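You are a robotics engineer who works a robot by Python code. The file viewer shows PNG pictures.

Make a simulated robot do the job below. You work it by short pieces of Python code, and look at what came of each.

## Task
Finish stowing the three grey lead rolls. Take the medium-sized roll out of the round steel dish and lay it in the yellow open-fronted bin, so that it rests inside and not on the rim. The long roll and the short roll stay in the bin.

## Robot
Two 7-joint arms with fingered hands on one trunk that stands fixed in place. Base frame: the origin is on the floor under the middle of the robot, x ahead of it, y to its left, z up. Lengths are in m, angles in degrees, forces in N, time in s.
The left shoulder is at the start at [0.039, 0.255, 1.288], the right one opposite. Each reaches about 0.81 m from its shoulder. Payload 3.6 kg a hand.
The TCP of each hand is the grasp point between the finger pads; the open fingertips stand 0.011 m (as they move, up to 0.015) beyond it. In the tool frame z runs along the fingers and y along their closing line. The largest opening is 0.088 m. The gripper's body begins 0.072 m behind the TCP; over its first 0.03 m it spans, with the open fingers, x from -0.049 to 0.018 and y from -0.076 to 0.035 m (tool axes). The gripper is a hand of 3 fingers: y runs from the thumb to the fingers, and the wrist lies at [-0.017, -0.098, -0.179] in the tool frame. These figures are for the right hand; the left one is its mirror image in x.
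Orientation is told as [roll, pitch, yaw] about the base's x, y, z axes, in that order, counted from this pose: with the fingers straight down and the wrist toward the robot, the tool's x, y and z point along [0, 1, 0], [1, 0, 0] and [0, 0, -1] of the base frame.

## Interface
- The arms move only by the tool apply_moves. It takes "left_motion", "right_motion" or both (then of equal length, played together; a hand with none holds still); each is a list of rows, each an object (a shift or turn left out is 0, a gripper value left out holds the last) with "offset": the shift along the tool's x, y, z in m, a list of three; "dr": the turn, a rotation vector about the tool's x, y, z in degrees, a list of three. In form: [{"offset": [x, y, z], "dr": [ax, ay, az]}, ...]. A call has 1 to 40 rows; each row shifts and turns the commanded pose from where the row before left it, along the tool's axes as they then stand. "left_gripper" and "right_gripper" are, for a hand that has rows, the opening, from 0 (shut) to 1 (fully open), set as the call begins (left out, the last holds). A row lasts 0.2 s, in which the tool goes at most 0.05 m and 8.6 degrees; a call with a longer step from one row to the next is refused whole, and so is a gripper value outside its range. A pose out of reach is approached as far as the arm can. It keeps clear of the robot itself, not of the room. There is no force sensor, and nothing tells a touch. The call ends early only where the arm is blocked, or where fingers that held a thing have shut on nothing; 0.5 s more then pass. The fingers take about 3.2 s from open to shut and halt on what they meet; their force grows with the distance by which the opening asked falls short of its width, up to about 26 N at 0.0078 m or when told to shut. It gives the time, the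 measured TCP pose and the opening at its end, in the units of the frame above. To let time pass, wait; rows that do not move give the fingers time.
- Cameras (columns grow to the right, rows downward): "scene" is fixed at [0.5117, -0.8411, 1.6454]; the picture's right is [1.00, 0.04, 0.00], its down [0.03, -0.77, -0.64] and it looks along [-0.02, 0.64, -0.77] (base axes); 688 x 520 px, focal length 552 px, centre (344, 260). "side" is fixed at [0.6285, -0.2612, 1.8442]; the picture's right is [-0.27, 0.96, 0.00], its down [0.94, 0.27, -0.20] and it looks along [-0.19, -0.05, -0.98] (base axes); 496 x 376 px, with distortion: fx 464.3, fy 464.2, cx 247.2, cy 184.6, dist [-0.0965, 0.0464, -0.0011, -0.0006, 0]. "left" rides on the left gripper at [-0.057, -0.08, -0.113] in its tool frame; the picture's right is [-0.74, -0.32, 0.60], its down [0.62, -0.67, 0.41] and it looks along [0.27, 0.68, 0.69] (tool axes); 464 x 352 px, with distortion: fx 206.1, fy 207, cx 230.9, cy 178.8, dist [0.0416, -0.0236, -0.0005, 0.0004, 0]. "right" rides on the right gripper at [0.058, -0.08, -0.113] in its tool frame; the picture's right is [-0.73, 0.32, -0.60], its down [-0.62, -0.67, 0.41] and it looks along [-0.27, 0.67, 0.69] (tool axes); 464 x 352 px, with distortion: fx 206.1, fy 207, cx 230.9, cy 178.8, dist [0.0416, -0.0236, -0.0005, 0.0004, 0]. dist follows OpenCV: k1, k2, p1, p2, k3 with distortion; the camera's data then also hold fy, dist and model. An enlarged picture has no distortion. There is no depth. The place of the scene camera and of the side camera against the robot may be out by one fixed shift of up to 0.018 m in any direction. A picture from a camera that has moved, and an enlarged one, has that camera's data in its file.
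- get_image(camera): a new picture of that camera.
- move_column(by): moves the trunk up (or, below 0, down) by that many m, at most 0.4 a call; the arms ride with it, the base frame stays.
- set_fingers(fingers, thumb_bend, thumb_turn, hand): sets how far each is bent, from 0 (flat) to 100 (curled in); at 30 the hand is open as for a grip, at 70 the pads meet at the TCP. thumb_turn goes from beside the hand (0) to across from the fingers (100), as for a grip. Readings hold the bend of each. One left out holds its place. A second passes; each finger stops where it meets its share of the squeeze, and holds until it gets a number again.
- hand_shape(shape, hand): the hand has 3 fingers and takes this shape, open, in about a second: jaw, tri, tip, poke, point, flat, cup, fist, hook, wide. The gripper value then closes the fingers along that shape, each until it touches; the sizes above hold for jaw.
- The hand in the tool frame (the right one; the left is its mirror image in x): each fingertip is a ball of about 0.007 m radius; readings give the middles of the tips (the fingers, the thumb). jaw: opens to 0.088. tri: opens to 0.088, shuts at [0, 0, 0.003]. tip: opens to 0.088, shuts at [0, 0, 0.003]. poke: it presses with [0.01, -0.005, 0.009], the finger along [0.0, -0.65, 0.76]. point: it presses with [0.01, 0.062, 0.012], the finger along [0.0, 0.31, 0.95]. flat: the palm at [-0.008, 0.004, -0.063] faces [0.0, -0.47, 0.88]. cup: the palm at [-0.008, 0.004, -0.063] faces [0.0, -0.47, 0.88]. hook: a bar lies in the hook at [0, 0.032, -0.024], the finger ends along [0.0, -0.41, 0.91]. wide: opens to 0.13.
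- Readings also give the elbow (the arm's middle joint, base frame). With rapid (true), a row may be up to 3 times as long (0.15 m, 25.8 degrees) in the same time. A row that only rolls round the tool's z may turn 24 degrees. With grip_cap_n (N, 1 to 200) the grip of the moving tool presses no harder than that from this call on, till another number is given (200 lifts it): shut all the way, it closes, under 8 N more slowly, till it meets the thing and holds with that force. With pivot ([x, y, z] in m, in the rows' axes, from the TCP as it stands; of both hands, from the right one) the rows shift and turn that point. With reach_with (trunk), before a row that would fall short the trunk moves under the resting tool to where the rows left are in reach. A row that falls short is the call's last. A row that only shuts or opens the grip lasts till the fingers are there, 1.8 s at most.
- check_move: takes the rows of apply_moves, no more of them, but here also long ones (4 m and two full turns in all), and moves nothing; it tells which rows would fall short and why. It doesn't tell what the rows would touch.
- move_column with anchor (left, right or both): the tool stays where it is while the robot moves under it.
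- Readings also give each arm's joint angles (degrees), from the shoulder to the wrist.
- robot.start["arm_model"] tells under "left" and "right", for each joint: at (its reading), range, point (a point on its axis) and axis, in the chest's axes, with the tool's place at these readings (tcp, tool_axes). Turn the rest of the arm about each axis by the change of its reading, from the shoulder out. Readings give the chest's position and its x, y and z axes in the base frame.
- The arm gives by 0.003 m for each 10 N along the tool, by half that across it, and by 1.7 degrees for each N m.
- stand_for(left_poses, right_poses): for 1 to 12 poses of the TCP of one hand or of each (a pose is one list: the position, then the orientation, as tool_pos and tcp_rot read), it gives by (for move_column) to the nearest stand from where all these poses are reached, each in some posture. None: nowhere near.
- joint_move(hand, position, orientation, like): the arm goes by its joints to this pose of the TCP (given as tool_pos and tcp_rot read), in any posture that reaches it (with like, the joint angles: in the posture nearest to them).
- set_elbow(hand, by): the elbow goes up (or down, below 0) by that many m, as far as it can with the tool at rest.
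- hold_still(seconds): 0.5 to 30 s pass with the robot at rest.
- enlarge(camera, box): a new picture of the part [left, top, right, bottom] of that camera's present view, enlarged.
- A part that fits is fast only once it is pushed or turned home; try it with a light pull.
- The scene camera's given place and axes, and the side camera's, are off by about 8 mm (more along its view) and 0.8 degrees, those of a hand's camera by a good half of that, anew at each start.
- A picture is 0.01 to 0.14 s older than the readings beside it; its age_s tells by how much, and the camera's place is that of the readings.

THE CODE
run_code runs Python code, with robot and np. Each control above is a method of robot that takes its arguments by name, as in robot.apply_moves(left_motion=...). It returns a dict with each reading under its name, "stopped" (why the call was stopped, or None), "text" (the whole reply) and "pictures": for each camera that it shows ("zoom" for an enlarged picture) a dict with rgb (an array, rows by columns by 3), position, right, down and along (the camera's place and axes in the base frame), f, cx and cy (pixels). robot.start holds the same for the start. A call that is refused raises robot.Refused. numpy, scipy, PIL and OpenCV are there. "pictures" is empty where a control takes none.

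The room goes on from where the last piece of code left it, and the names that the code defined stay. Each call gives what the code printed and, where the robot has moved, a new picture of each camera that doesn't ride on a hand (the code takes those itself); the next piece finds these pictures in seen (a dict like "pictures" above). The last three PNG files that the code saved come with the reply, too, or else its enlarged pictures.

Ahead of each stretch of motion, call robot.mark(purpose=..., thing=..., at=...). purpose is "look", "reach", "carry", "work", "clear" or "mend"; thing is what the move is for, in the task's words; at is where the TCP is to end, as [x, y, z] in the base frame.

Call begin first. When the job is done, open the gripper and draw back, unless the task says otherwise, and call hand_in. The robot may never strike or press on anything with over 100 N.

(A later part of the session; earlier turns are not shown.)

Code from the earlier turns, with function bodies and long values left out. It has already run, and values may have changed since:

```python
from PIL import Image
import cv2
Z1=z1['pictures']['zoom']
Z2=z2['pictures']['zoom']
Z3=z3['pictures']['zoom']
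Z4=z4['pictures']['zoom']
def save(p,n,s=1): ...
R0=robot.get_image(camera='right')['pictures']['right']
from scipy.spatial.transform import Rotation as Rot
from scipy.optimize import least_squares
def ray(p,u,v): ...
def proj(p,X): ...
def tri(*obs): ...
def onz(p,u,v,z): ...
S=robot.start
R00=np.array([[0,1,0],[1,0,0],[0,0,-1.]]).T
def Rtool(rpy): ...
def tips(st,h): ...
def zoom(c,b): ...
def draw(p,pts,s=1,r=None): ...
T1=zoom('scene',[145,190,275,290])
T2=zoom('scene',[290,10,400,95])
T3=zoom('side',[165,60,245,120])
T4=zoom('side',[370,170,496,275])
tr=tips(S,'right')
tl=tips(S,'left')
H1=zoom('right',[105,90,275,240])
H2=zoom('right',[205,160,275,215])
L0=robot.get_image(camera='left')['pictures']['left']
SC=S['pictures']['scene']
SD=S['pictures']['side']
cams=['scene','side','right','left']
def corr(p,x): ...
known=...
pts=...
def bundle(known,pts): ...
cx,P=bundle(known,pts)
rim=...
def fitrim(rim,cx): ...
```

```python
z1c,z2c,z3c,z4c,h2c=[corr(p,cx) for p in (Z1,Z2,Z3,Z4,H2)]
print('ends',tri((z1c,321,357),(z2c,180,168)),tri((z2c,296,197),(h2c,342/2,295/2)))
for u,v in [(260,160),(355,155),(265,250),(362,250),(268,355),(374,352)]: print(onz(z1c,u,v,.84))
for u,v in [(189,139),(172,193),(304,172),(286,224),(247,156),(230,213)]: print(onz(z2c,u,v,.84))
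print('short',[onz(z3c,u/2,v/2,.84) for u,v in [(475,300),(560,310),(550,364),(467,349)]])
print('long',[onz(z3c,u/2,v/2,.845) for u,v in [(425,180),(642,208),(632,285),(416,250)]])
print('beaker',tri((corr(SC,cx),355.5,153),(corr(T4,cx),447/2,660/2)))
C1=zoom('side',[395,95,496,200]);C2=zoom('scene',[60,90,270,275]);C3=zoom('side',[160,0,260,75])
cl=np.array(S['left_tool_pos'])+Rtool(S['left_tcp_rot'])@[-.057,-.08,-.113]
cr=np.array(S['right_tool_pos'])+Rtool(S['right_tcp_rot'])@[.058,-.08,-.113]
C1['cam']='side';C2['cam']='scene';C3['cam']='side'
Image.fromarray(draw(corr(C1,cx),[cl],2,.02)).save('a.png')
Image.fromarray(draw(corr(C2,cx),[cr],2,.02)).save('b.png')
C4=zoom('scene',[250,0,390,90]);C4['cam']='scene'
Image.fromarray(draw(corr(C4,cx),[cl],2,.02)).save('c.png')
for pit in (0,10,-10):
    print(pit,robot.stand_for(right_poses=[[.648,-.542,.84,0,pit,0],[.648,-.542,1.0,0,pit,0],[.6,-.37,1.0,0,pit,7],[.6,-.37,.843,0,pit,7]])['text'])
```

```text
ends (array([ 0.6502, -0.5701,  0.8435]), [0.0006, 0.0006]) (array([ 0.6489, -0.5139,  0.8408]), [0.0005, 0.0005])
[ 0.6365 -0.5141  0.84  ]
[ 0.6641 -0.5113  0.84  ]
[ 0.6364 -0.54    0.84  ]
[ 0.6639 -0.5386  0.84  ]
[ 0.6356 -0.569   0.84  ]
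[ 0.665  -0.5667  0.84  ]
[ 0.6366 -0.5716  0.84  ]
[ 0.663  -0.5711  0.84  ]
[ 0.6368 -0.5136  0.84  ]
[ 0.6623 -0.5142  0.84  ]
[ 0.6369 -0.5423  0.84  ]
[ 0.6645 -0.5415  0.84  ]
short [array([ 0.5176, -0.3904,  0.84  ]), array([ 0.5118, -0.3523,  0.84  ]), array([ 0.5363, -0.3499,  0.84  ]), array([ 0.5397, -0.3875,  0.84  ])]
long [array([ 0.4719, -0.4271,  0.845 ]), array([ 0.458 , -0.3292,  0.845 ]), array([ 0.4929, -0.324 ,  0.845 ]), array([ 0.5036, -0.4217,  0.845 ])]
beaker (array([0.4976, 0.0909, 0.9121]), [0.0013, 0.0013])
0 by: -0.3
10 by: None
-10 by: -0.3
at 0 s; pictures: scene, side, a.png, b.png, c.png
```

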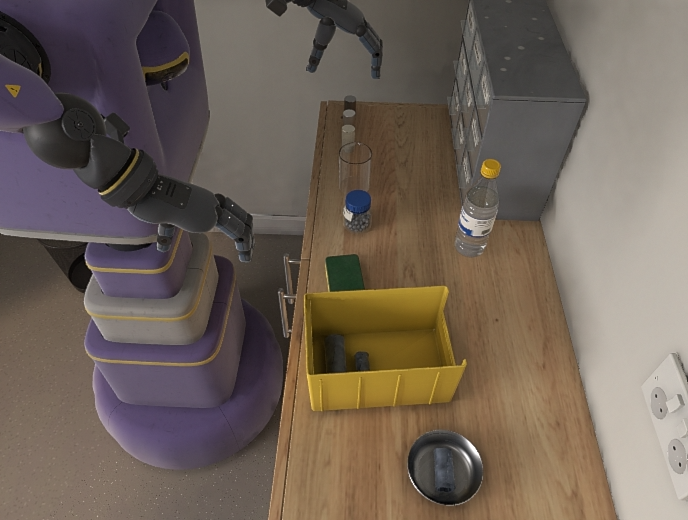

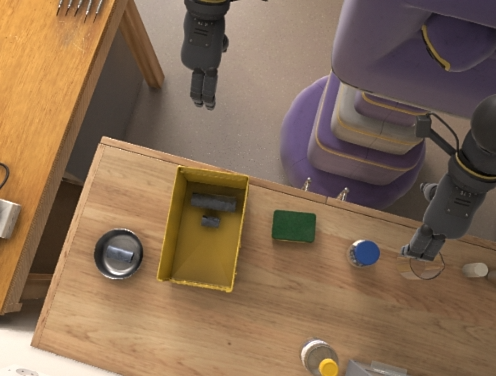

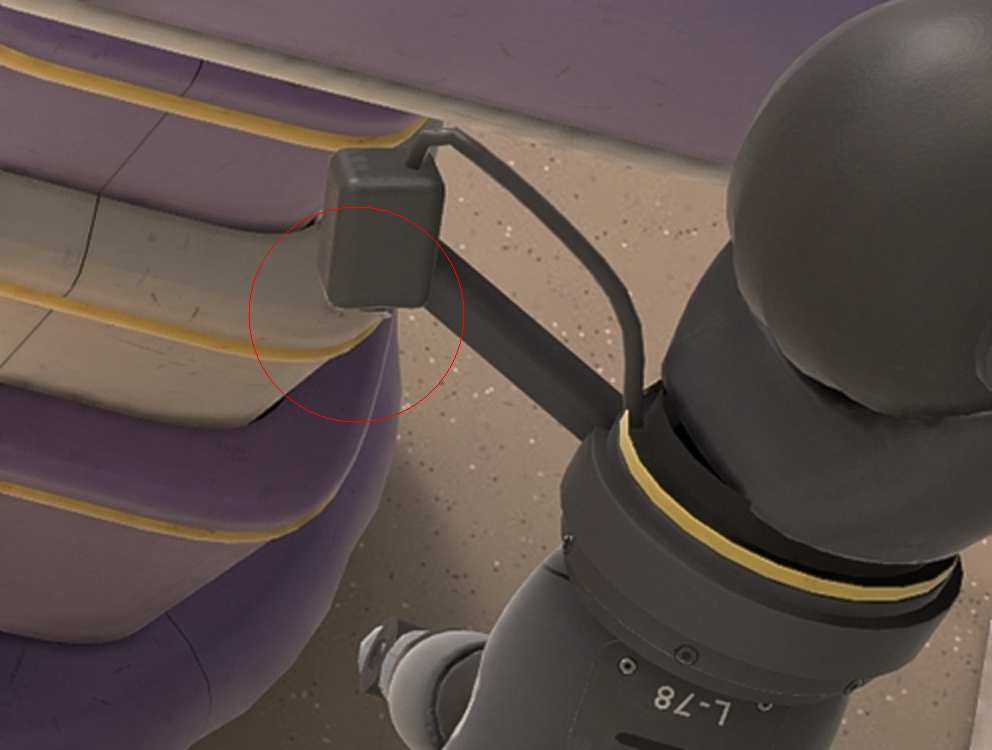

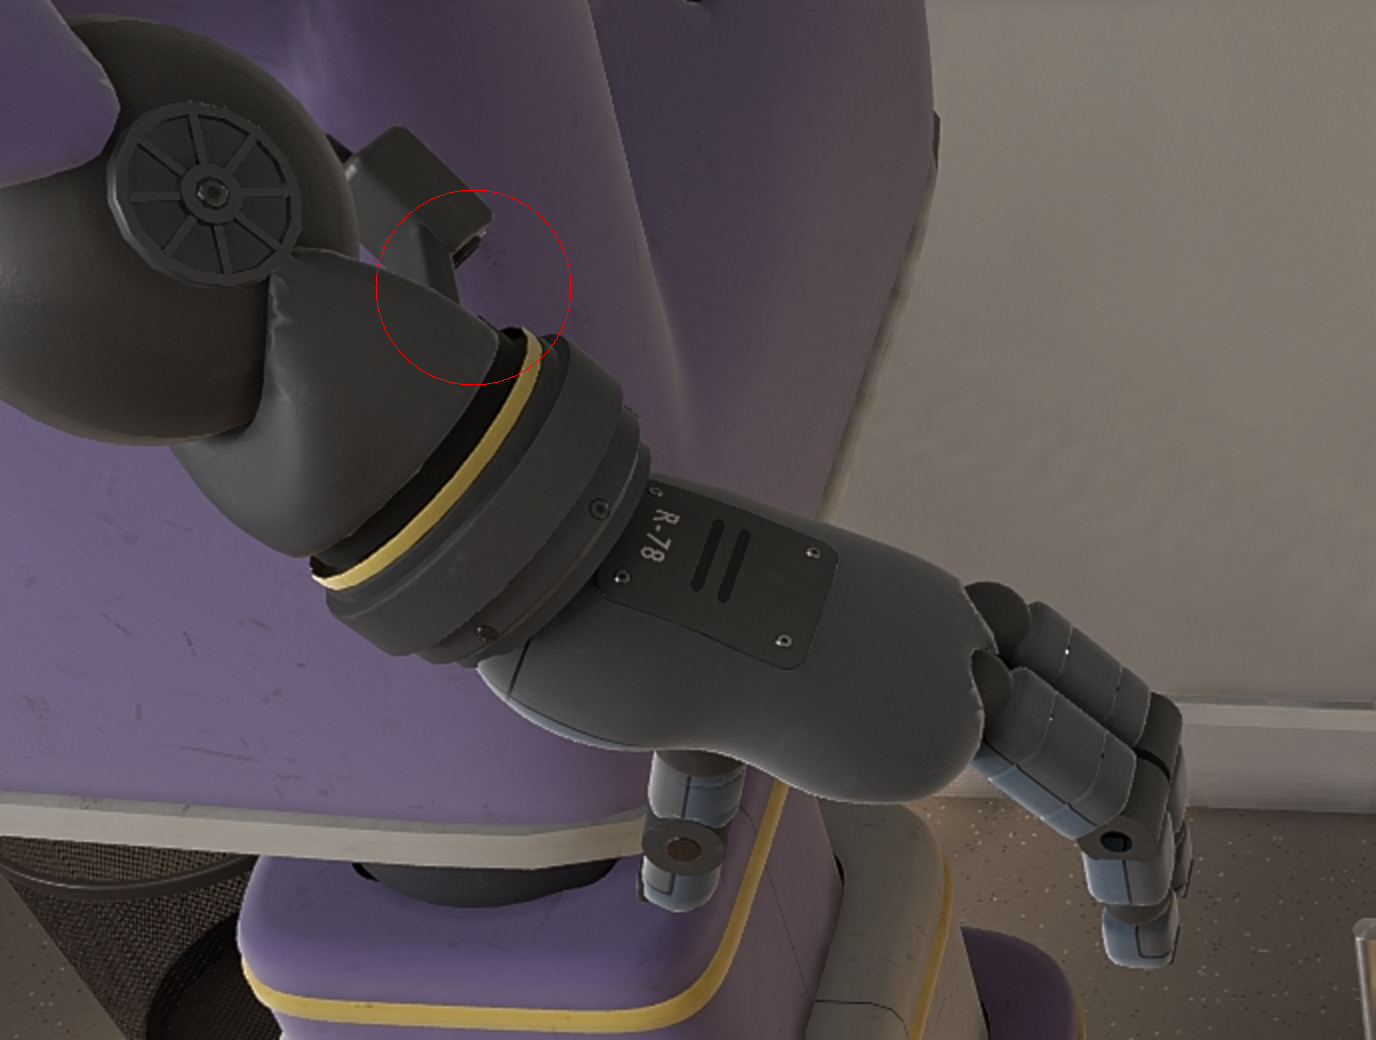

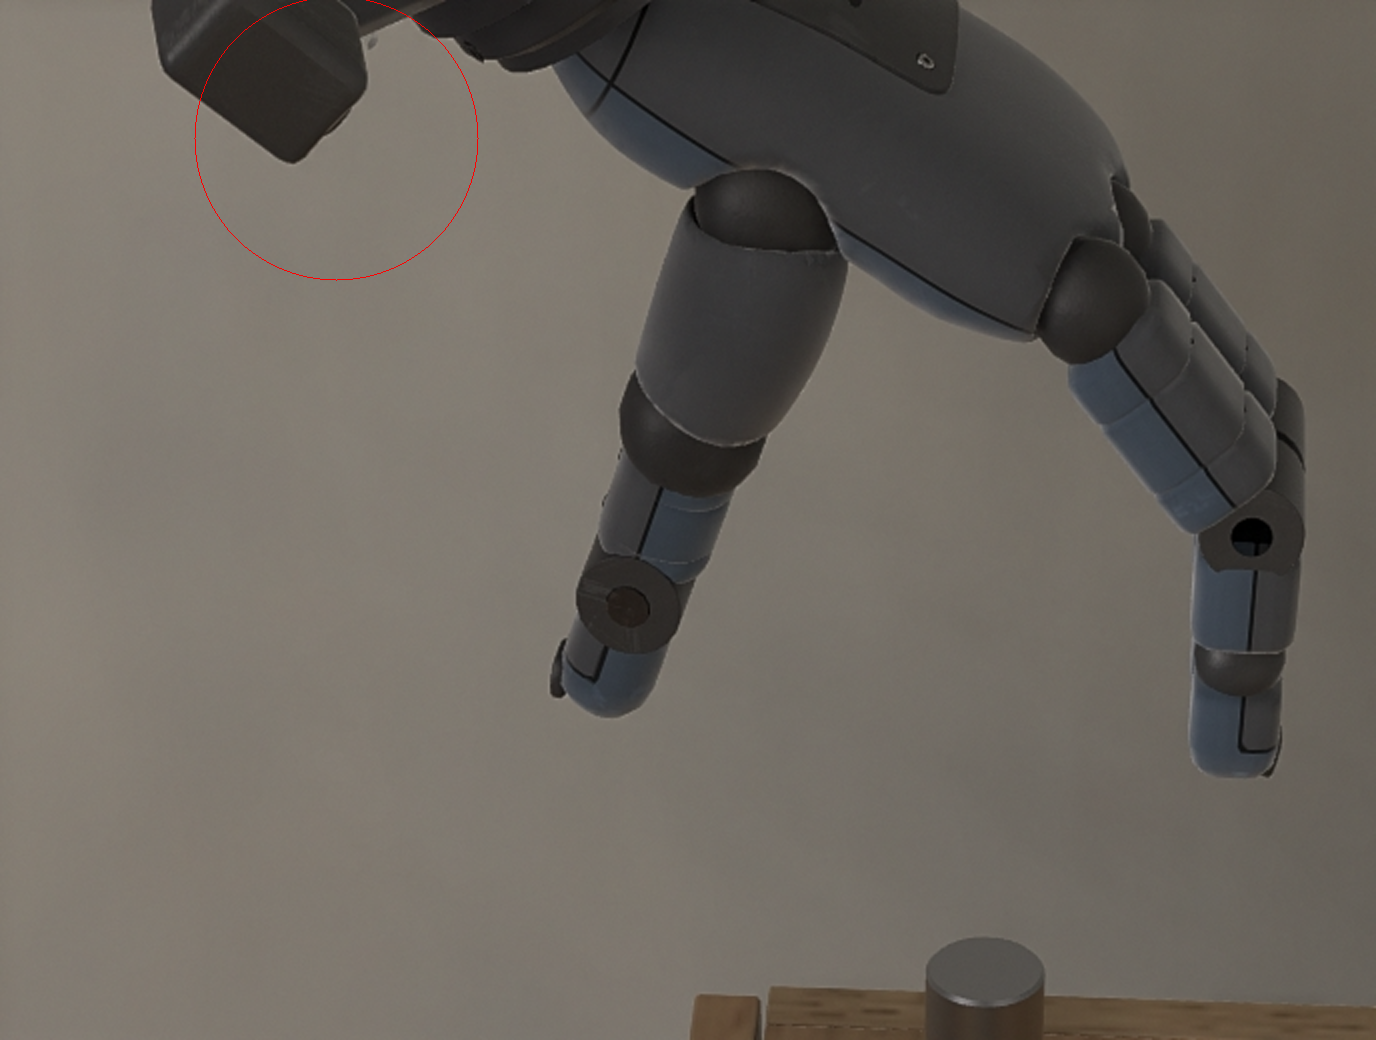

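```python
def sf(r=None,l=None):
    kw={}
    if r: kw['right_poses']=r
    if l: kw['left_poses']=l
    return robot.stand_for(**kw)['text']
for pit in (5,0,-5,-10,-15,-20,-30):
    print(pit,[sf([p]) for p in [[.65,-.542,.84,0,pit,0],[.65,-.542,.9,0,pit,0],[.63,-.53,.98,0,pit,0],[.59,-.37,1.0,0,pit,7],[.59,-.37,.843,0,pit,7]]])
print(sf([[.65,-.542,.84,0,0,0]],[list(S['left_tool_pos'])+[0,0,0]]))
def rel(p0,R0_,p1,R1):
    return {'offset':list(map(float,R0_.T@(np.array(p1)-p0))),'dr':list(map(float,Rot.from_matrix(R0_.T@R1).as_rotvec(degrees=True)))}
p0=np.array(S['right_tool_pos']);Ra=Rtool(S['right_tcp_rot'])
print(robot.check_move(right_motion=[rel(p0,Ra,[.63,-.542,.98],Rtool([0,0,0])),rel(np.array([.63,-.542,.98]),Rtool([0,0,0]),[.65,-.542,.84],Rtool([0,0,0]))])['text'])
```

```text
5 ['by: -0.4', 'by: -0.4', 'by: -0.3', 'by: -0.1', 'by: -0.2']
0 ['by: -0.4', 'by: -0.4', 'by: -0.3', 'by: -0.1', 'by: -0.1']
-5 ['by: -0.4', 'by: -0.4', 'by: -0.3', 'by: 0.0', 'by: -0.1']
-10 ['by: -0.4', 'by: -0.4', 'by: -0.3', 'by: 0.0', 'by: -0.1']
-15 ['by: -0.3', 'by: -0.3', 'by: -0.3', 'by: 0.0', 'by: -0.1']
-20 ['by: -0.3', 'by: -0.3', 'by: -0.2', 'by: 0.0', 'by: -0.1']
-30 ['by: -0.3', 'by: -0.3', 'by: -0.2', 'by: 0.0', 'by: -0.1']
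by: -0.2
right hand would fall short: row 2 (row 2: the arm is stretched; short by 0.107 m and 0.0 degrees; the last pose is in reach with the trunk moved by -0.2 m; with reach_with the robot looks for a place from which the rows are in reach)
right fingertips at the last pose, as now bent (base frame): [[0.699, -0.531, 0.839], [0.699, -0.551, 0.839], [0.597, -0.541, 0.841]]
at 0 s; pictures: scene, side
```

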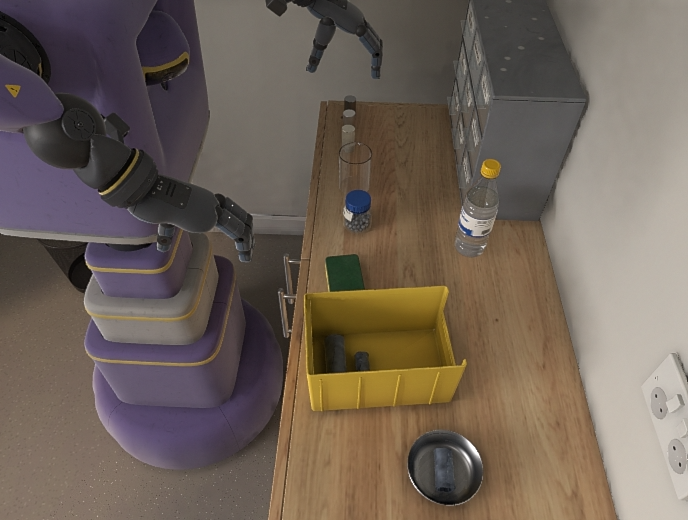

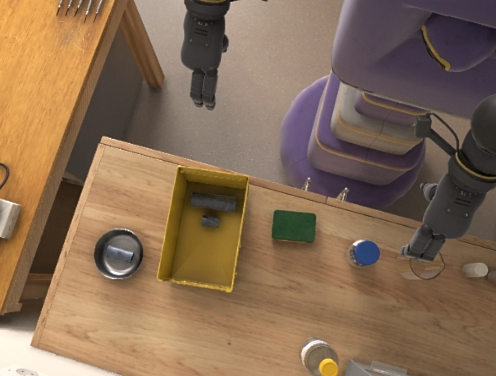

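```python
from scipy.spatial.transform import Slerp
from scipy.interpolate import splprep,splev
def show(r):
    for k in ['stopped','t','right_tool_pos','right_tcp_rot','right_opening','right_fingertips','right_bend','right_joint angles','right_elbow','left_tool_pos','left_elbow','chest position','chest axes','trunk travel left (down, up)']:
        print(k,r.get(k))
def ease(n):
    v=np.sin(np.pi*(np.arange(n)+.5)/n)**.7
    return np.r_[0,np.cumsum(v)/v.sum()]
def bez(ctrl,s):
    from math import comb
    ctrl=np.array(ctrl,float);m=len(ctrl)-1;t=np.linspace(0,1,500)
    C=sum(comb(m,i)*(t**i*(1-t)**(m-i))[:,None]*ctrl[i] for i in range(m+1))
    L=np.r_[0,np.cumsum(np.linalg.norm(np.diff(C,axis=0),axis=1))];L/=L[-1]
    return np.stack([np.interp(s,L,C[:,k]) for k in range(3)],1)
def torows(ps,Rs): return [rel(ps[i],Rs[i],ps[i+1],Rs[i+1]) for i in range(len(ps)-1)]
def path(ctrl,Ra,Rb,n):
    s=ease(n);ps=bez(ctrl,s);Rs=Slerp([0,1],Rot.from_matrix([Ra,Rb]))(np.clip(s,0,1)).as_matrix()
    return ps,Rs
cp=np.array(S['right_tool_pos']);cR=Rtool(S['right_tcp_rot'])
goal=np.array([.615,-.535,1.165]);gR=Rtool([0,0,0])
ps,Rs=path([cp,goal],cR,gR,10);rows=torows(ps,Rs)
ck=robot.check_move(right_motion=rows)['text'];print(ck,max(np.linalg.norm(r['offset']) for r in rows))
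if 'would fall short' not in ck:
    robot.mark(purpose='reach',thing='medium-sized lead roll',at=[.65,-.542,.843])
    r=robot.apply_moves(right_motion=rows,right_gripper=.52);show(r)
    R1=robot.get_image(camera='right')['pictures']['right'];R1['cam']='right';save(R1,'a.png',2)
```

```text
every row is in reach
right fingertips at the last pose, as now bent (base frame): [[0.664, -0.523, 1.164], [0.664, -0.543, 1.164], [0.562, -0.533, 1.166]] 0.044916500436132635
stopped None
t 3.2
right_tool_pos [0.6124, -0.5322, 1.1669]
right_tcp_rot [0.1, 0.1, 0.0]
right_opening 0.045
right_fingertips [[0.0101, 0.0301, 0.0029], [-0.0103, 0.0299, 0.0029], [0.0005, -0.0298, 0.0025]]
right_bend [49.0, 50.0, 100.0]
right_joint angles [-54.1, 129.9, 34.2, 55.3, 131.2, -43.2, -11.9]
right_elbow [0.2291, -0.4837, 1.3814]
left_tool_pos [0.4758, -0.0319, 1.1823]
left_elbow [0.3459, 0.2443, 1.2294]
chest position [0.022, -0.0016, 1.2871]
chest axes [[0.9987, 0.0001, -0.0517], [-0.0001, 1.0, 0.0014], [0.0517, -0.0014, 0.9987]]
trunk travel left (down, up) [-0.43, 0.327]
at 3 s; pictures: scene, side, a.png
```

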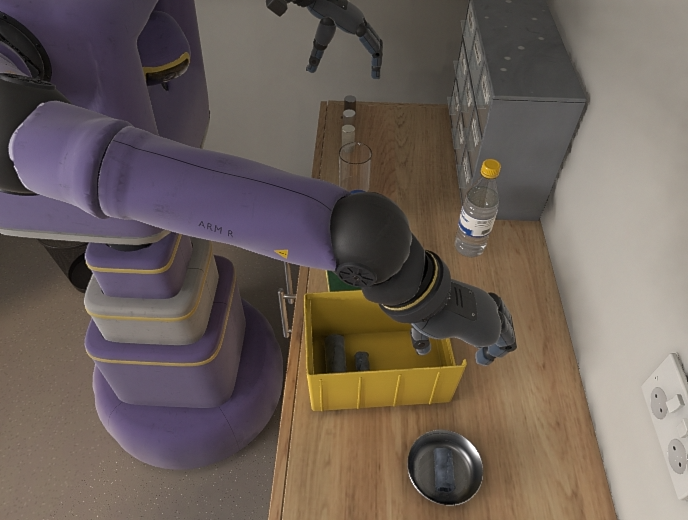

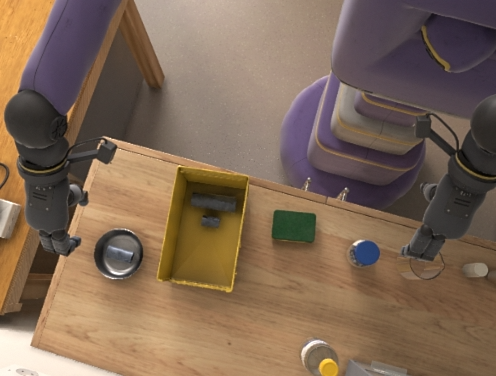

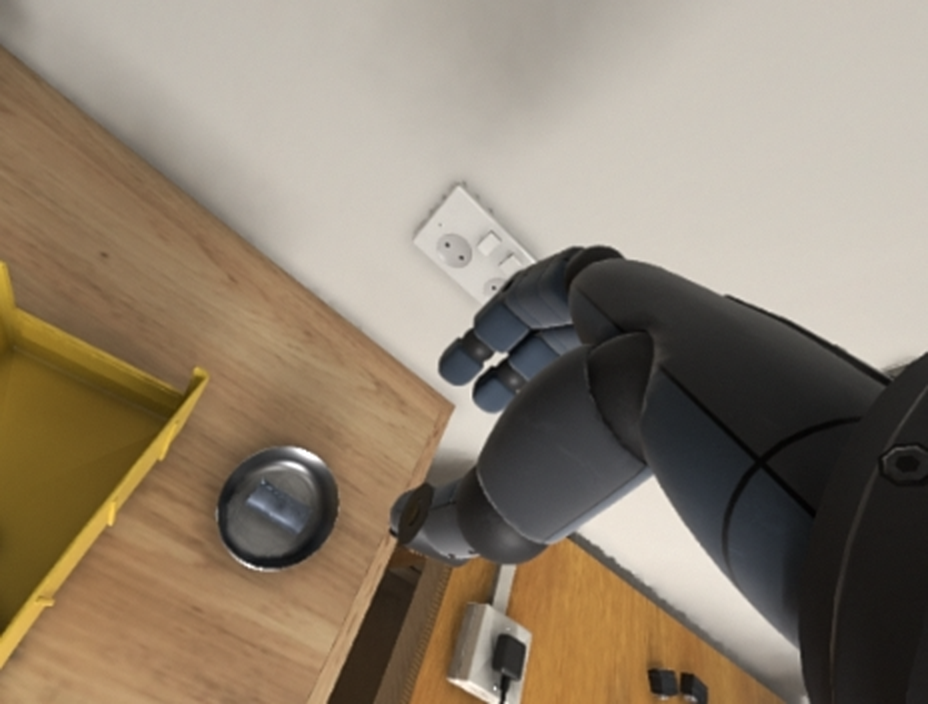

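```python
r1=r
H3=zoom('right',[98,218,182,290]);H3['cam']='right'
H4=zoom('right',[0,110,130,230]);H4['cam']='right'
T5=zoom('scene',[400,285,525,375]);T5['cam']='scene'
T6=zoom('side',[20,175,110,265]);T6['cam']='side'
robot.mark(purpose='reach',thing='medium-sized lead roll',at=[.65,-.542,.843])
r=robot.move_column(by=-.23,anchor='left');show(r);print(r['text'][:300])
R2=robot.get_image(camera='right')['pictures']['right'];R2['cam']='right';save(R2,'a.png',2)
save(H3,'b.png',2);save(H4,'c.png',2)
```

```text
stopped None
t 7.3
right_tool_pos [0.6129, -0.5322, 0.9367]
right_tcp_rot [0.1, 0.1, 0.0]
right_opening 0.045
right_fingertips [[0.0101, 0.0301, 0.0029], [-0.0103, 0.0299, 0.0029], [0.0005, -0.0298, 0.0025]]
right_bend [49.0, 50.0, 100.0]
right_joint angles [-30.4, 114.7, 34.7, 77.5, 108.1, -46.1, 2.9]
right_elbow [0.2224, -0.5318, 1.1426]
left_tool_pos [0.4756, -0.0322, 1.1829]
left_elbow [0.3753, 0.2345, 1.2152]
chest position [0.091, -0.0014, 1.0583]
chest axes [[0.9738, 0.0003, -0.2274], [0.0, 1.0, 0.0016], [0.2274, -0.0015, 0.9738]]
trunk travel left (down, up) [-0.2, 0.557]
t: 7.3
left_tool_pos: [0.4756, -0.0322, 1.1829]
left_tcp_rot: [0.1, 0.1, 0.1]
left_opening: 0.0878
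left_shape: jaw
left_bend: [30.0, 30.0, 97.0]
left_fingertips: [[-0.0102, 0.0513, 0.0034], [0.0108, 0.0515, 0.0025], [-0.0005, -0.0509, 0.001]]
left_joint angles: [131.5, 1.2, -62.6, 82.8, 77.0, -115.5
at 7 s; pictures: scene, side, a.png, b.png, c.png
```

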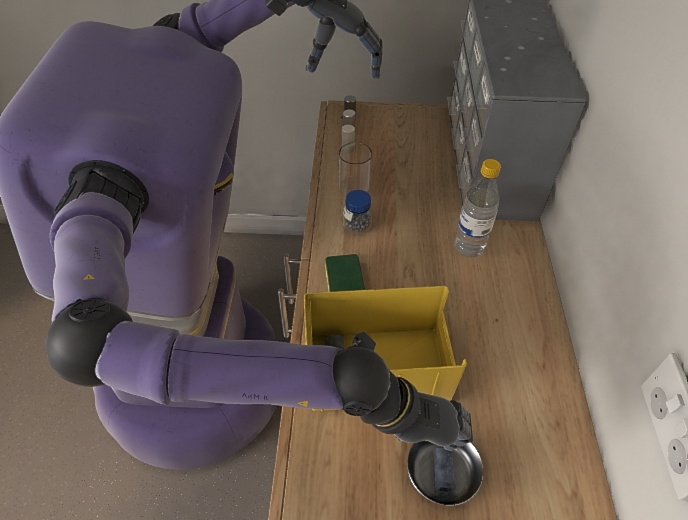

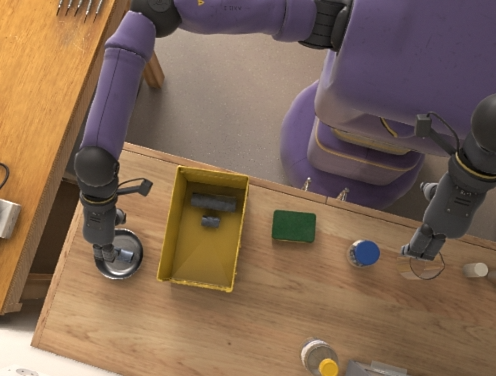

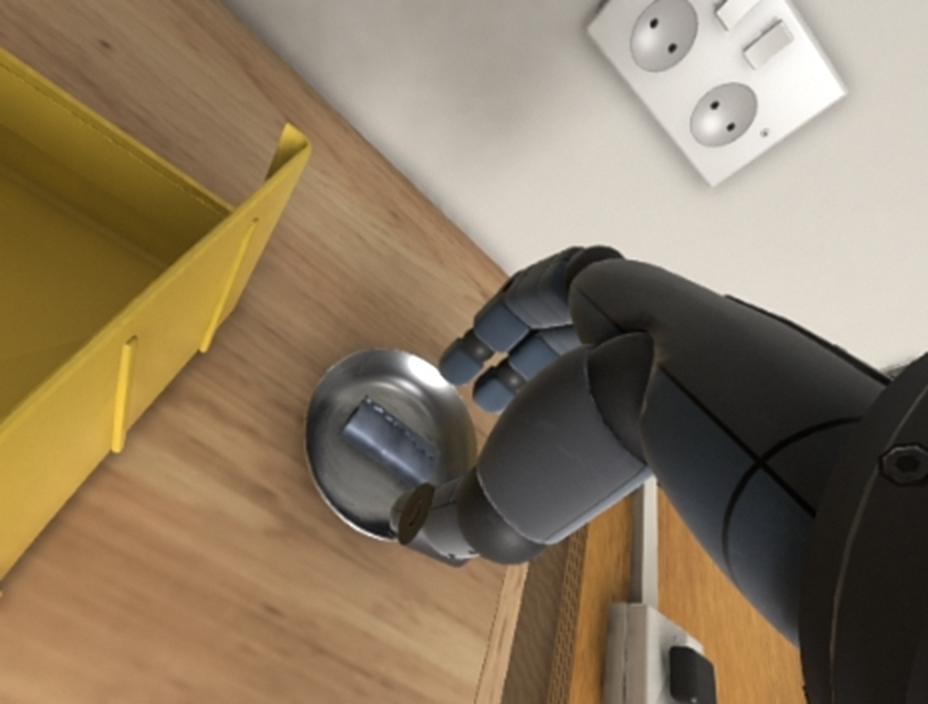

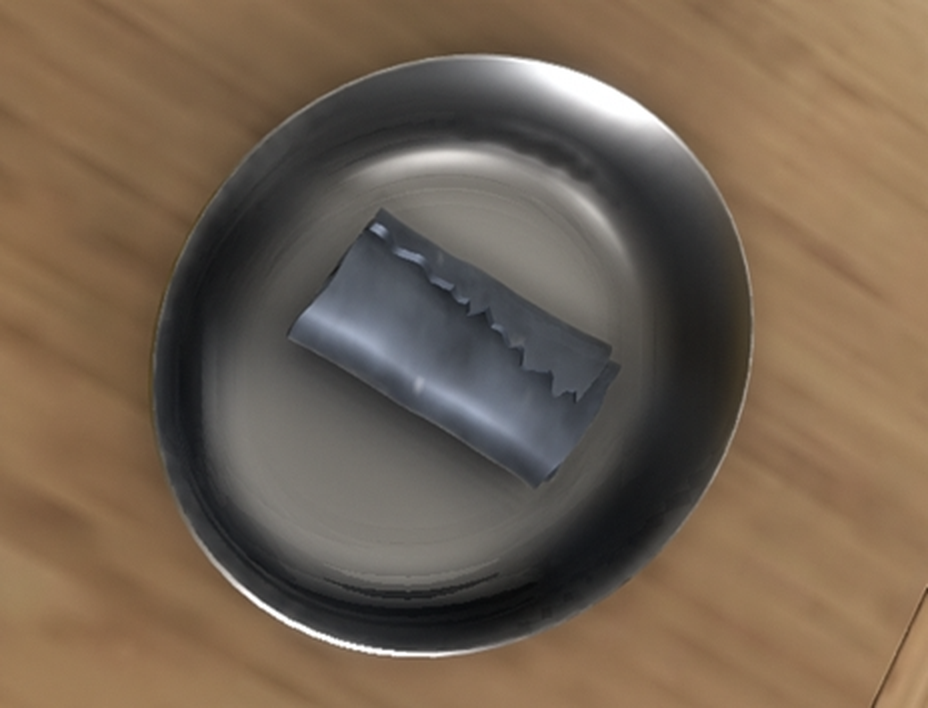

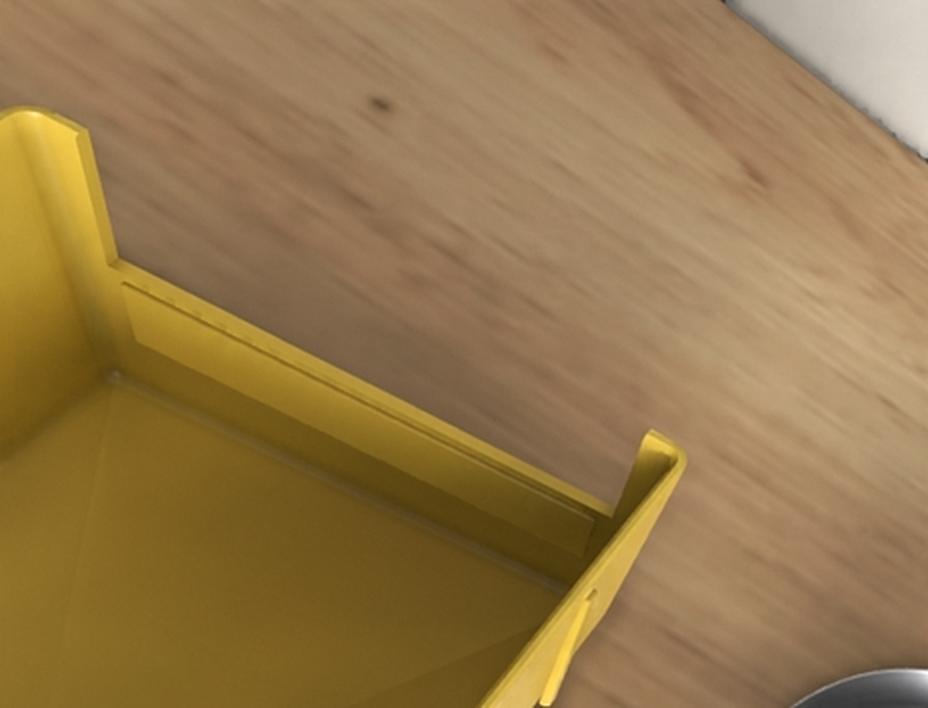

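```python
r2=r
H5=zoom('right',[140,165,260,280]);H5['cam']='right'
H6=zoom('right',[30,10,175,240]);H6['cam']='right'
save(H5,'a.png',2);save(H6,'b.png',2)
Image.fromarray(draw(corr(T5,cx),tips(r1,'right'),2,.007)).save('c.png')
for n in ('seamA','seamB','spot'):print(n,proj(corr(H5,cx),P[n])*2,proj(corr(H3,cx),P[n])*2)
print(proj(corr(T5,cx),tips(r1,'right'))*2,proj(corr(H5,cx),tips(r2,'right'))*2)
```

```text
seamA [[358.4758 208.171 ]] [[359.1518 219.6154]]
seamB [[566.961  393.7103]] [[562.6602 394.3325]]
spot [[417.0871 375.2195]] [[407.5559 382.6717]]
[[878.8616 639.1477]
 [900.9734 827.3853]
 [252.7935 696.2871]] [[638.9354 105.8913]
 [749.6678 199.4939]
 [520.648  560.2529]]
at 7 s; pictures: a.png, b.png, c.png
```

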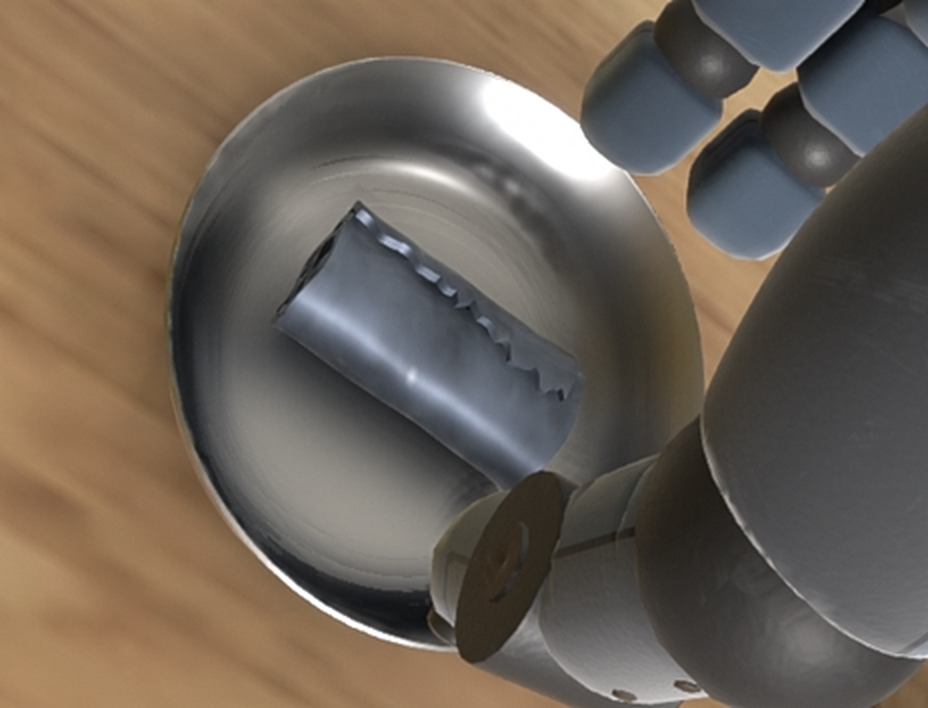

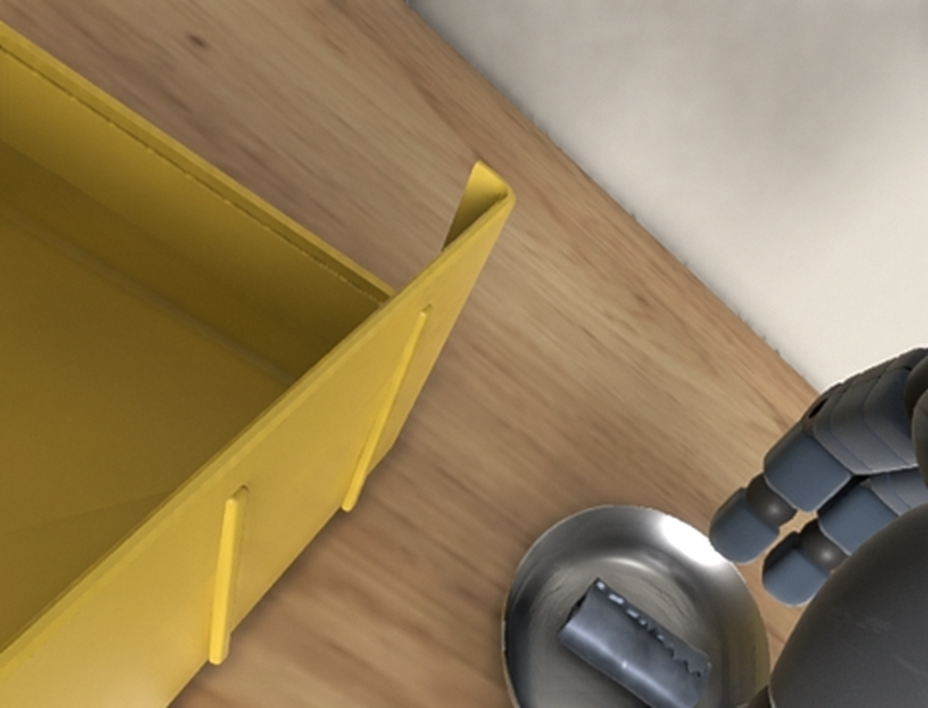

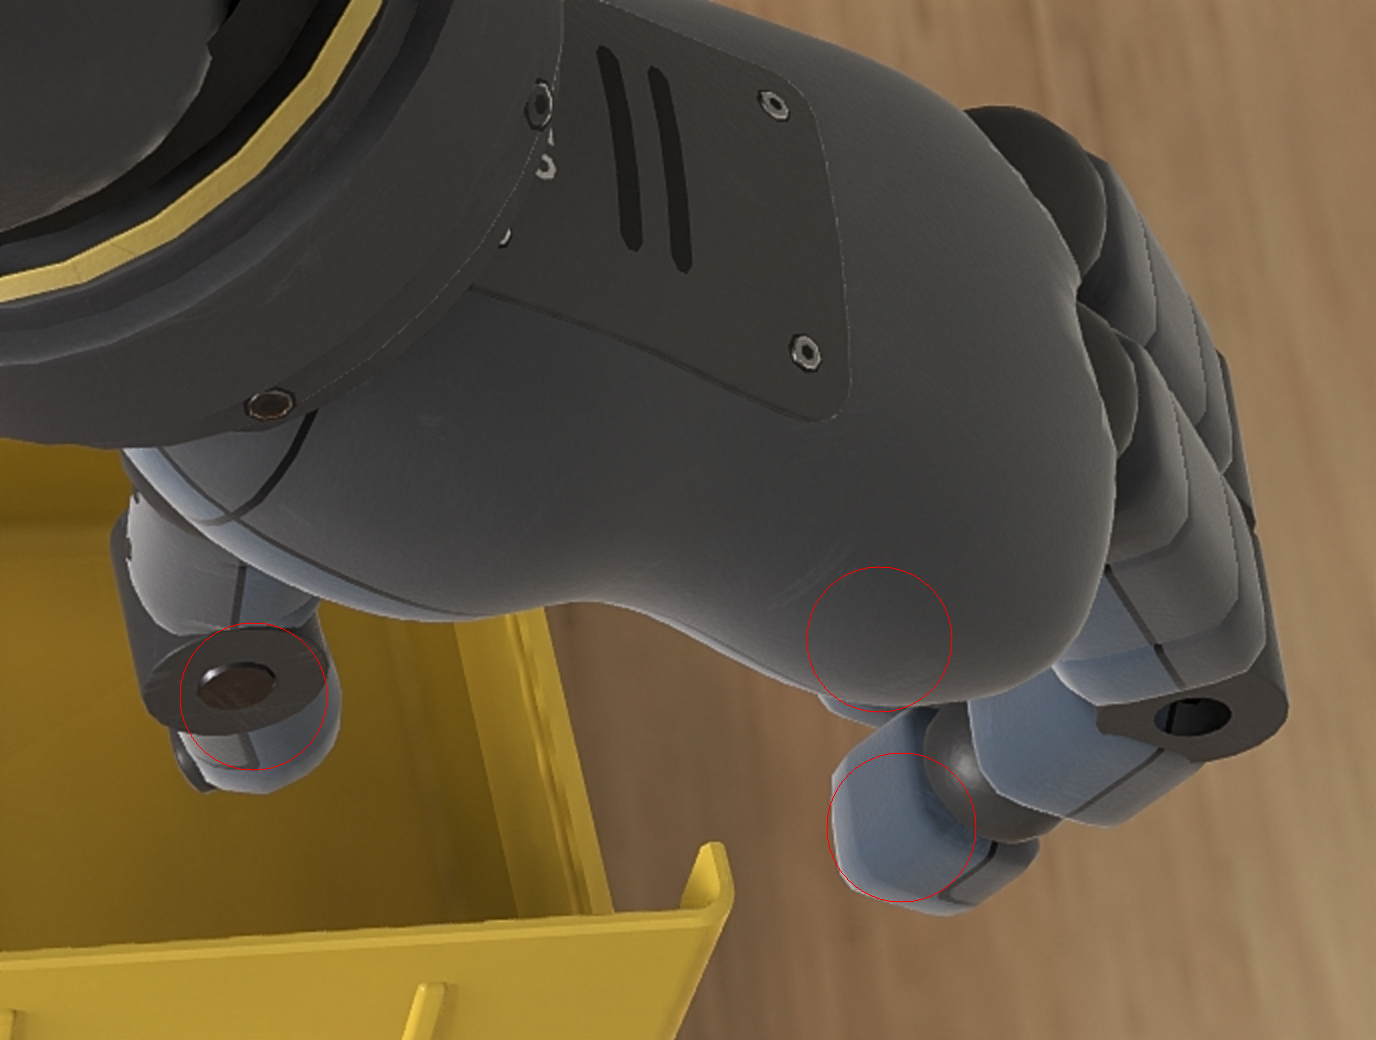

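```python
t1=tips(r1,'right');t2=tips(r2,'right')
known2=known+[(T5,915/2,830/2,t1[1],.0015),(T5,262/2,712/2,t1[2],.0015),(H5,645/2,103/2,t2[0],.0015),(H5,752/2,195/2,t2[1],.0015)]
pts2={k:list(v) for k,v in pts.items()}
pts2['seamA']+=[(H5,359/2,210/2),(H3,372/2,226/2)]
pts2['seamB']+=[(H5,562/2,400/2),(H3,575/2,400/2)]
pts2['spot']+=[(H5,412/2,377/2),(H3,419/2,384/2)]
pts2['knot']+=[(H4,380/2,103/2),(H6,197/2,41/2)]
pts2['frontR']+=[(H4,684/2,455/2),(H6,513/2,194/2)]
pts2['frontL']+=[(H4,22/2,108/2)]
pts2['floorFL']+=[(H4,115/2,376/2)]
pts2['rib4']=[(H6,347/2,510/2),(Z4,991/2,900/2),(H4,546/2,705/2)]
pts2['rib3']=[(H6,216/2,662/2),(Z4,751/2,916/2)]
cx,P=bundle(known2,pts2)
rim2=rim+[(H5,[(u/2,v/2) for u,v in[(392,56),(168,320),(280,574),(400,644),(250,110),(670,240),(700,350)]]),(H3,[(u/2,v/2) for u,v in[(480,54),(152,380),(420,657),(753,320),(240,592),(680,140)]])]
RIM=fitrim(rim2,cx)
z1c,z2c,z3c,z4c,h2c,h3c,h5c=[corr(p,cx) for p in (Z1,Z2,Z3,Z4,H2,H3,H5)]
# cylinder from silhouettes
sil=[(z1c,[(260,165),(355,165),(265,250),(362,250),(268,340),(371,340)]),(z2c,[(195,140),(300,171),(280,223),(247,156),(230,213)]),
(h3c,[(u/2,v/2) for u,v in[(295,343),(410,408),(530,483),(390,215),(500,283),(600,341)]]),
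(h5c,[(u/2,v/2) for u,v in[(280,330),(390,410),(480,472),(370,211),(470,286),(560,349)]]),
(h2c,[(u/2,v/2) for u,v in[(320,350),(400,416),(470,474),(385,253),(460,318),(530,373)]])]
def res(q):
    a=np.array([q[0],-.542,q[1]]);d=np.array([q[2],1,0]);o_=[]
    for p,l in sil:
        for u,v in l:
            o,r_=ray(p,u,v);n=np.cross(d,r_);o_.append(abs((a-o)@n)/np.linalg.norm(n)-q[3])
    return o_
s=least_squares(res,[.65,.84,0,.014]);print('cyl',s.x,np.std(s.fun));CY=s.x
print(onz(h3c,335/2,272/2,CY[1]),onz(h3c,580/2,420/2,CY[1]),tri((z1c,321,357),(z2c,180,168)),tri((z2c,296,197),(h2c,342/2,295/2)))
T7=zoom('scene',[395,380,500,510]);T7['cam']='scene'
Image.fromarray(draw(corr(T6,cx),tips(r1,'right'),2,.007)).save('a.png')
print('PIP',[ (lambda o,d:o+d*(t1[1][1]-.009-o[1])/d[1])(*ray(corr(T5,cx),u/2,v/2))-r1['right_tool_pos'] for u,v in [(1192,717),(1288,710),(1195,772),(1037,865),(950,913),(238,686),(142,690)]])
```

```text
cost 23.407685267775342
scene [ 0.0001 -0.0016  0.0006] [ 0.3246 -0.0211 -0.5531]
side [ 0.     -0.0012 -0.0055] [0.2068 0.1414 0.4312]
right [ 0.0027  0.001  -0.0029] [-0.1279 -0.1586  0.5105]
left [-0.0019 -0.0003  0.0128] [ 0.0804 -0.3939 -0.011 ]
[-0.0017  0.0031  0.0148]
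backL [ 0.4281 -0.3095  0.9444] [0.0011 0.001  0.0015] [0.0009, 0.0009, 0.0009]
backR [ 0.4457 -0.453   0.944 ] [0.001  0.0009 0.0014] [0.0004, 0.0004, 0.0003]
frontL [ 0.6568 -0.2821  0.9441] [0.0012 0.001  0.0014] [0.0004, 0.001, 0.0016, 0.0017, 0.0005]
frontR [ 0.6746 -0.4262  0.9432] [0.0011 0.0009 0.0014] [0.0005, 0.0003, 0.0003, 0.0002, 0.0004]
floorFL [ 0.6512 -0.2902  0.8285] [0.0014 0.0012 0.0022] [0.0006, 0.0008, 0.0007, 0.0006]
floorFR [ 0.6686 -0.4201  0.8243] [0.0017 0.0013 0.0027] [0.0003, 0.0003]
footBR [ 0.4473 -0.4495  0.8198] [0.0013 0.0012 0.0023] [0.0004, 0.0004]
seamA [ 0.6577 -0.5135  0.8469] [0.0013 0.0009 0.0019] [0.0004, 0.0005, 0.0008, 0.0005, 0.0007]
seamB [ 0.6483 -0.564   0.8524] [0.0013 0.001  0.0019] [0.0008, 0.0009, 0.0002, 0.0005, 0.0008]
spot [ 0.6384 -0.5388  0.8446] [0.0012 0.001  0.0018] [0.0001, 0.0001, 0.0003, 0.0005, 0.0004]
cap [ 0.7364 -0.0799  1.0326] [0.0018 0.0018 0.004 ] [0.0025, 0.0015, 0.0024]
lid [ 0.5074 -0.0304  0.8947] [0.0016 0.0021 0.0038] [0.0008, 0.0012, 0.0005]
knot [ 0.7713 -0.2564  0.8171] [0.0022 0.0018 0.0027] [0.001, 0.0004, 0.0006, 0.0006]
rib4 [ 0.6367 -0.4325  0.8253] [0.0015 0.0013 0.0033] [0.0003, 0.0004, 0.0004]
rib3 [ 0.579  -0.4384  0.8232] [0.0014 0.0017 0.0046] [0.0001, 0.0001]
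[0.0016, 0.0013, 0.0006, 0.0011, 0.0017, 0.0007, 0.0012, 0.0002, 0.0011, 0.0006, 0.0014, 0.0037, 0.0018, 0.0011, 0.002, 0.0006, 0.0015, 0.0006, 0.0004]
rim [ 0.6491 -0.5415  0.8526  0.0548] 0.0005089101346790328
cyl [0.6501 0.8366 0.0003 0.0136] 0.0004080967372089556
[ 0.6499 -0.5146  0.8366] [ 0.65   -0.5711  0.8366] (array([ 0.6502, -0.5701,  0.8408]), [0.0006, 0.0006]) (array([ 0.649 , -0.5138,  0.8377]), [0.0004, 0.0004])
PIP [array([ 0.0464, -0.0193,  0.0327]), array([ 0.0543, -0.0193,  0.0345]), array([ 0.0488, -0.0193,  0.0236]), array([ 0.0385, -0.0193,  0.0063]), array([ 0.0325, -0.0193, -0.003 ]), array([-0.0369, -0.0193,  0.0313]), array([-0.0452, -0.0193,  0.03  ])]
at 7 s; pictures: a.png
```

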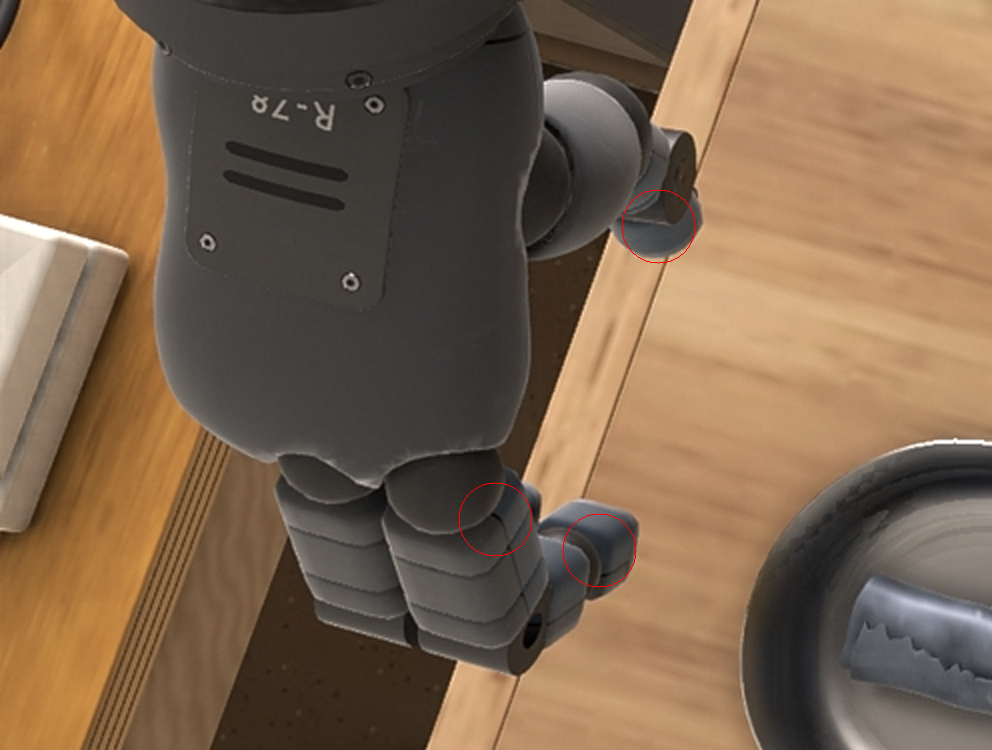

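```python
import re,ast
def endtcp(rows,st,Rend):
    t=robot.check_move(right_motion=rows)['text']
    f=np.array(ast.literal_eval(re.search(r'\[\[.*\]\]',t).group(0)))
    return t,(f-np.array(st['right_fingertips'])@Rend.T).mean(0)
cp=np.array(r['right_tool_pos']);cR=Rtool(r['right_tcp_rot'])
G=np.array([.6495,-.5425,.8385]);gR=Rtool([0,0,0])
ps,Rs=path([cp,G+[0,0,.08],G+[0,0,.07],G+[0,0,.05],G],cR,gR,8);rows=torows(ps,Rs)
t,e=endtcp(rows,r,gR);print(t,e);print(ps)
if 'would fall short' not in t and np.linalg.norm(e-G)<.0015:
    robot.mark(purpose='reach',thing='medium-sized lead roll',at=list(G))
    r=robot.apply_moves(right_motion=rows);show(r)
    H7=zoom('right',[150,120,320,290]);save(H7,'a.png',2)
    save(zoom('scene',[385,400,505,520]),'b.png')
```

```text
every row is in reach
right fingertips at the last pose, as now bent (base frame): [[0.68, -0.534, 0.836], [0.68, -0.554, 0.836], [0.619, -0.544, 0.836]] [ 0.6496 -0.5441  0.8388]
[[ 0.6129 -0.5322  0.9367]
 [ 0.6185 -0.5338  0.9338]
 [ 0.6297 -0.5369  0.9271]
 [ 0.6423 -0.5405  0.9151]
 [ 0.6484 -0.5422  0.8963]
 [ 0.6494 -0.5425  0.8763]
 [ 0.6495 -0.5425  0.8584]
 [ 0.6495 -0.5425  0.845 ]
 [ 0.6495 -0.5425  0.8385]]
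at 7 s; pictures: scene, side
```

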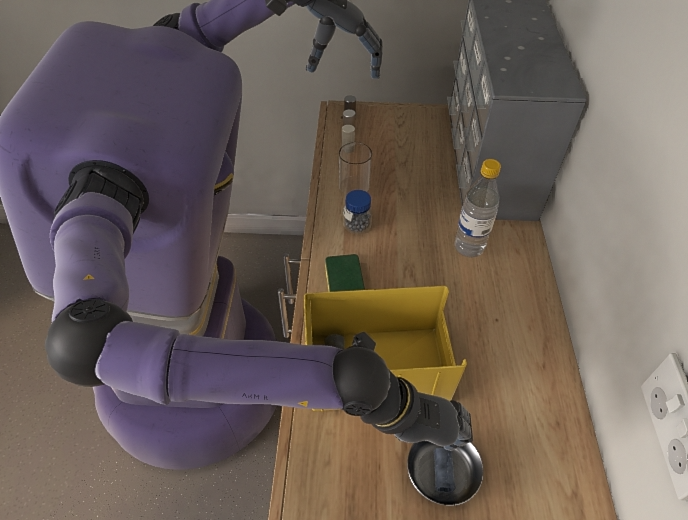

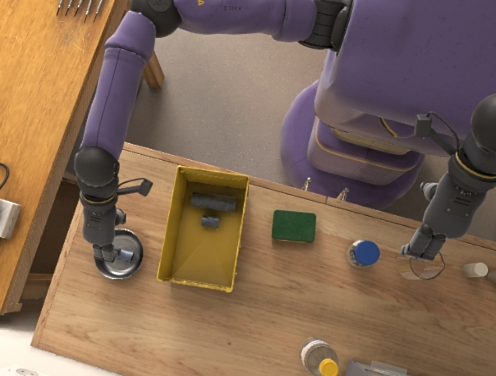

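```python
G2=G+[0,.0008,0]
ps,Rs=path([cp,G2+[0,0,.08],G2+[0,0,.07],G2+[0,0,.05],G2],cR,gR,8);rows=torows(ps,Rs)
robot.mark(purpose='reach',thing='medium-sized lead roll',at=list(map(float,G)))
r=robot.apply_moves(right_motion=rows);show(r)
H7=zoom('right',[150,120,320,290]);save(H7,'a.png',2)
save(zoom('scene',[385,400,505,520]),'b.png')
```

```text
stopped None
t 9.4
right_tool_pos [0.65, -0.5433, 0.8385]
right_tcp_rot [0.1, 0.1, 0.0]
right_opening 0.045
right_fingertips [[0.0101, 0.0301, 0.0029], [-0.0103, 0.0299, 0.0029], [0.0005, -0.0298, 0.0025]]
right_bend [49.0, 50.0, 100.0]
right_joint angles [-52.8, 120.7, 40.3, 65.1, 118.5, -33.5, -6.6]
right_elbow [0.2727, -0.5126, 1.1083]
left_tool_pos [0.4758, -0.032, 1.1827]
left_elbow [0.377, 0.2351, 1.2162]
chest position [0.0911, -0.0014, 1.0583]
chest axes [[0.9738, 0.0003, -0.2275], [0.0, 1.0, 0.0015], [0.2275, -0.0015, 0.9738]]
trunk travel left (down, up) [-0.2, 0.557]
at 9 s; pictures: scene, side, a.png, b.png
```

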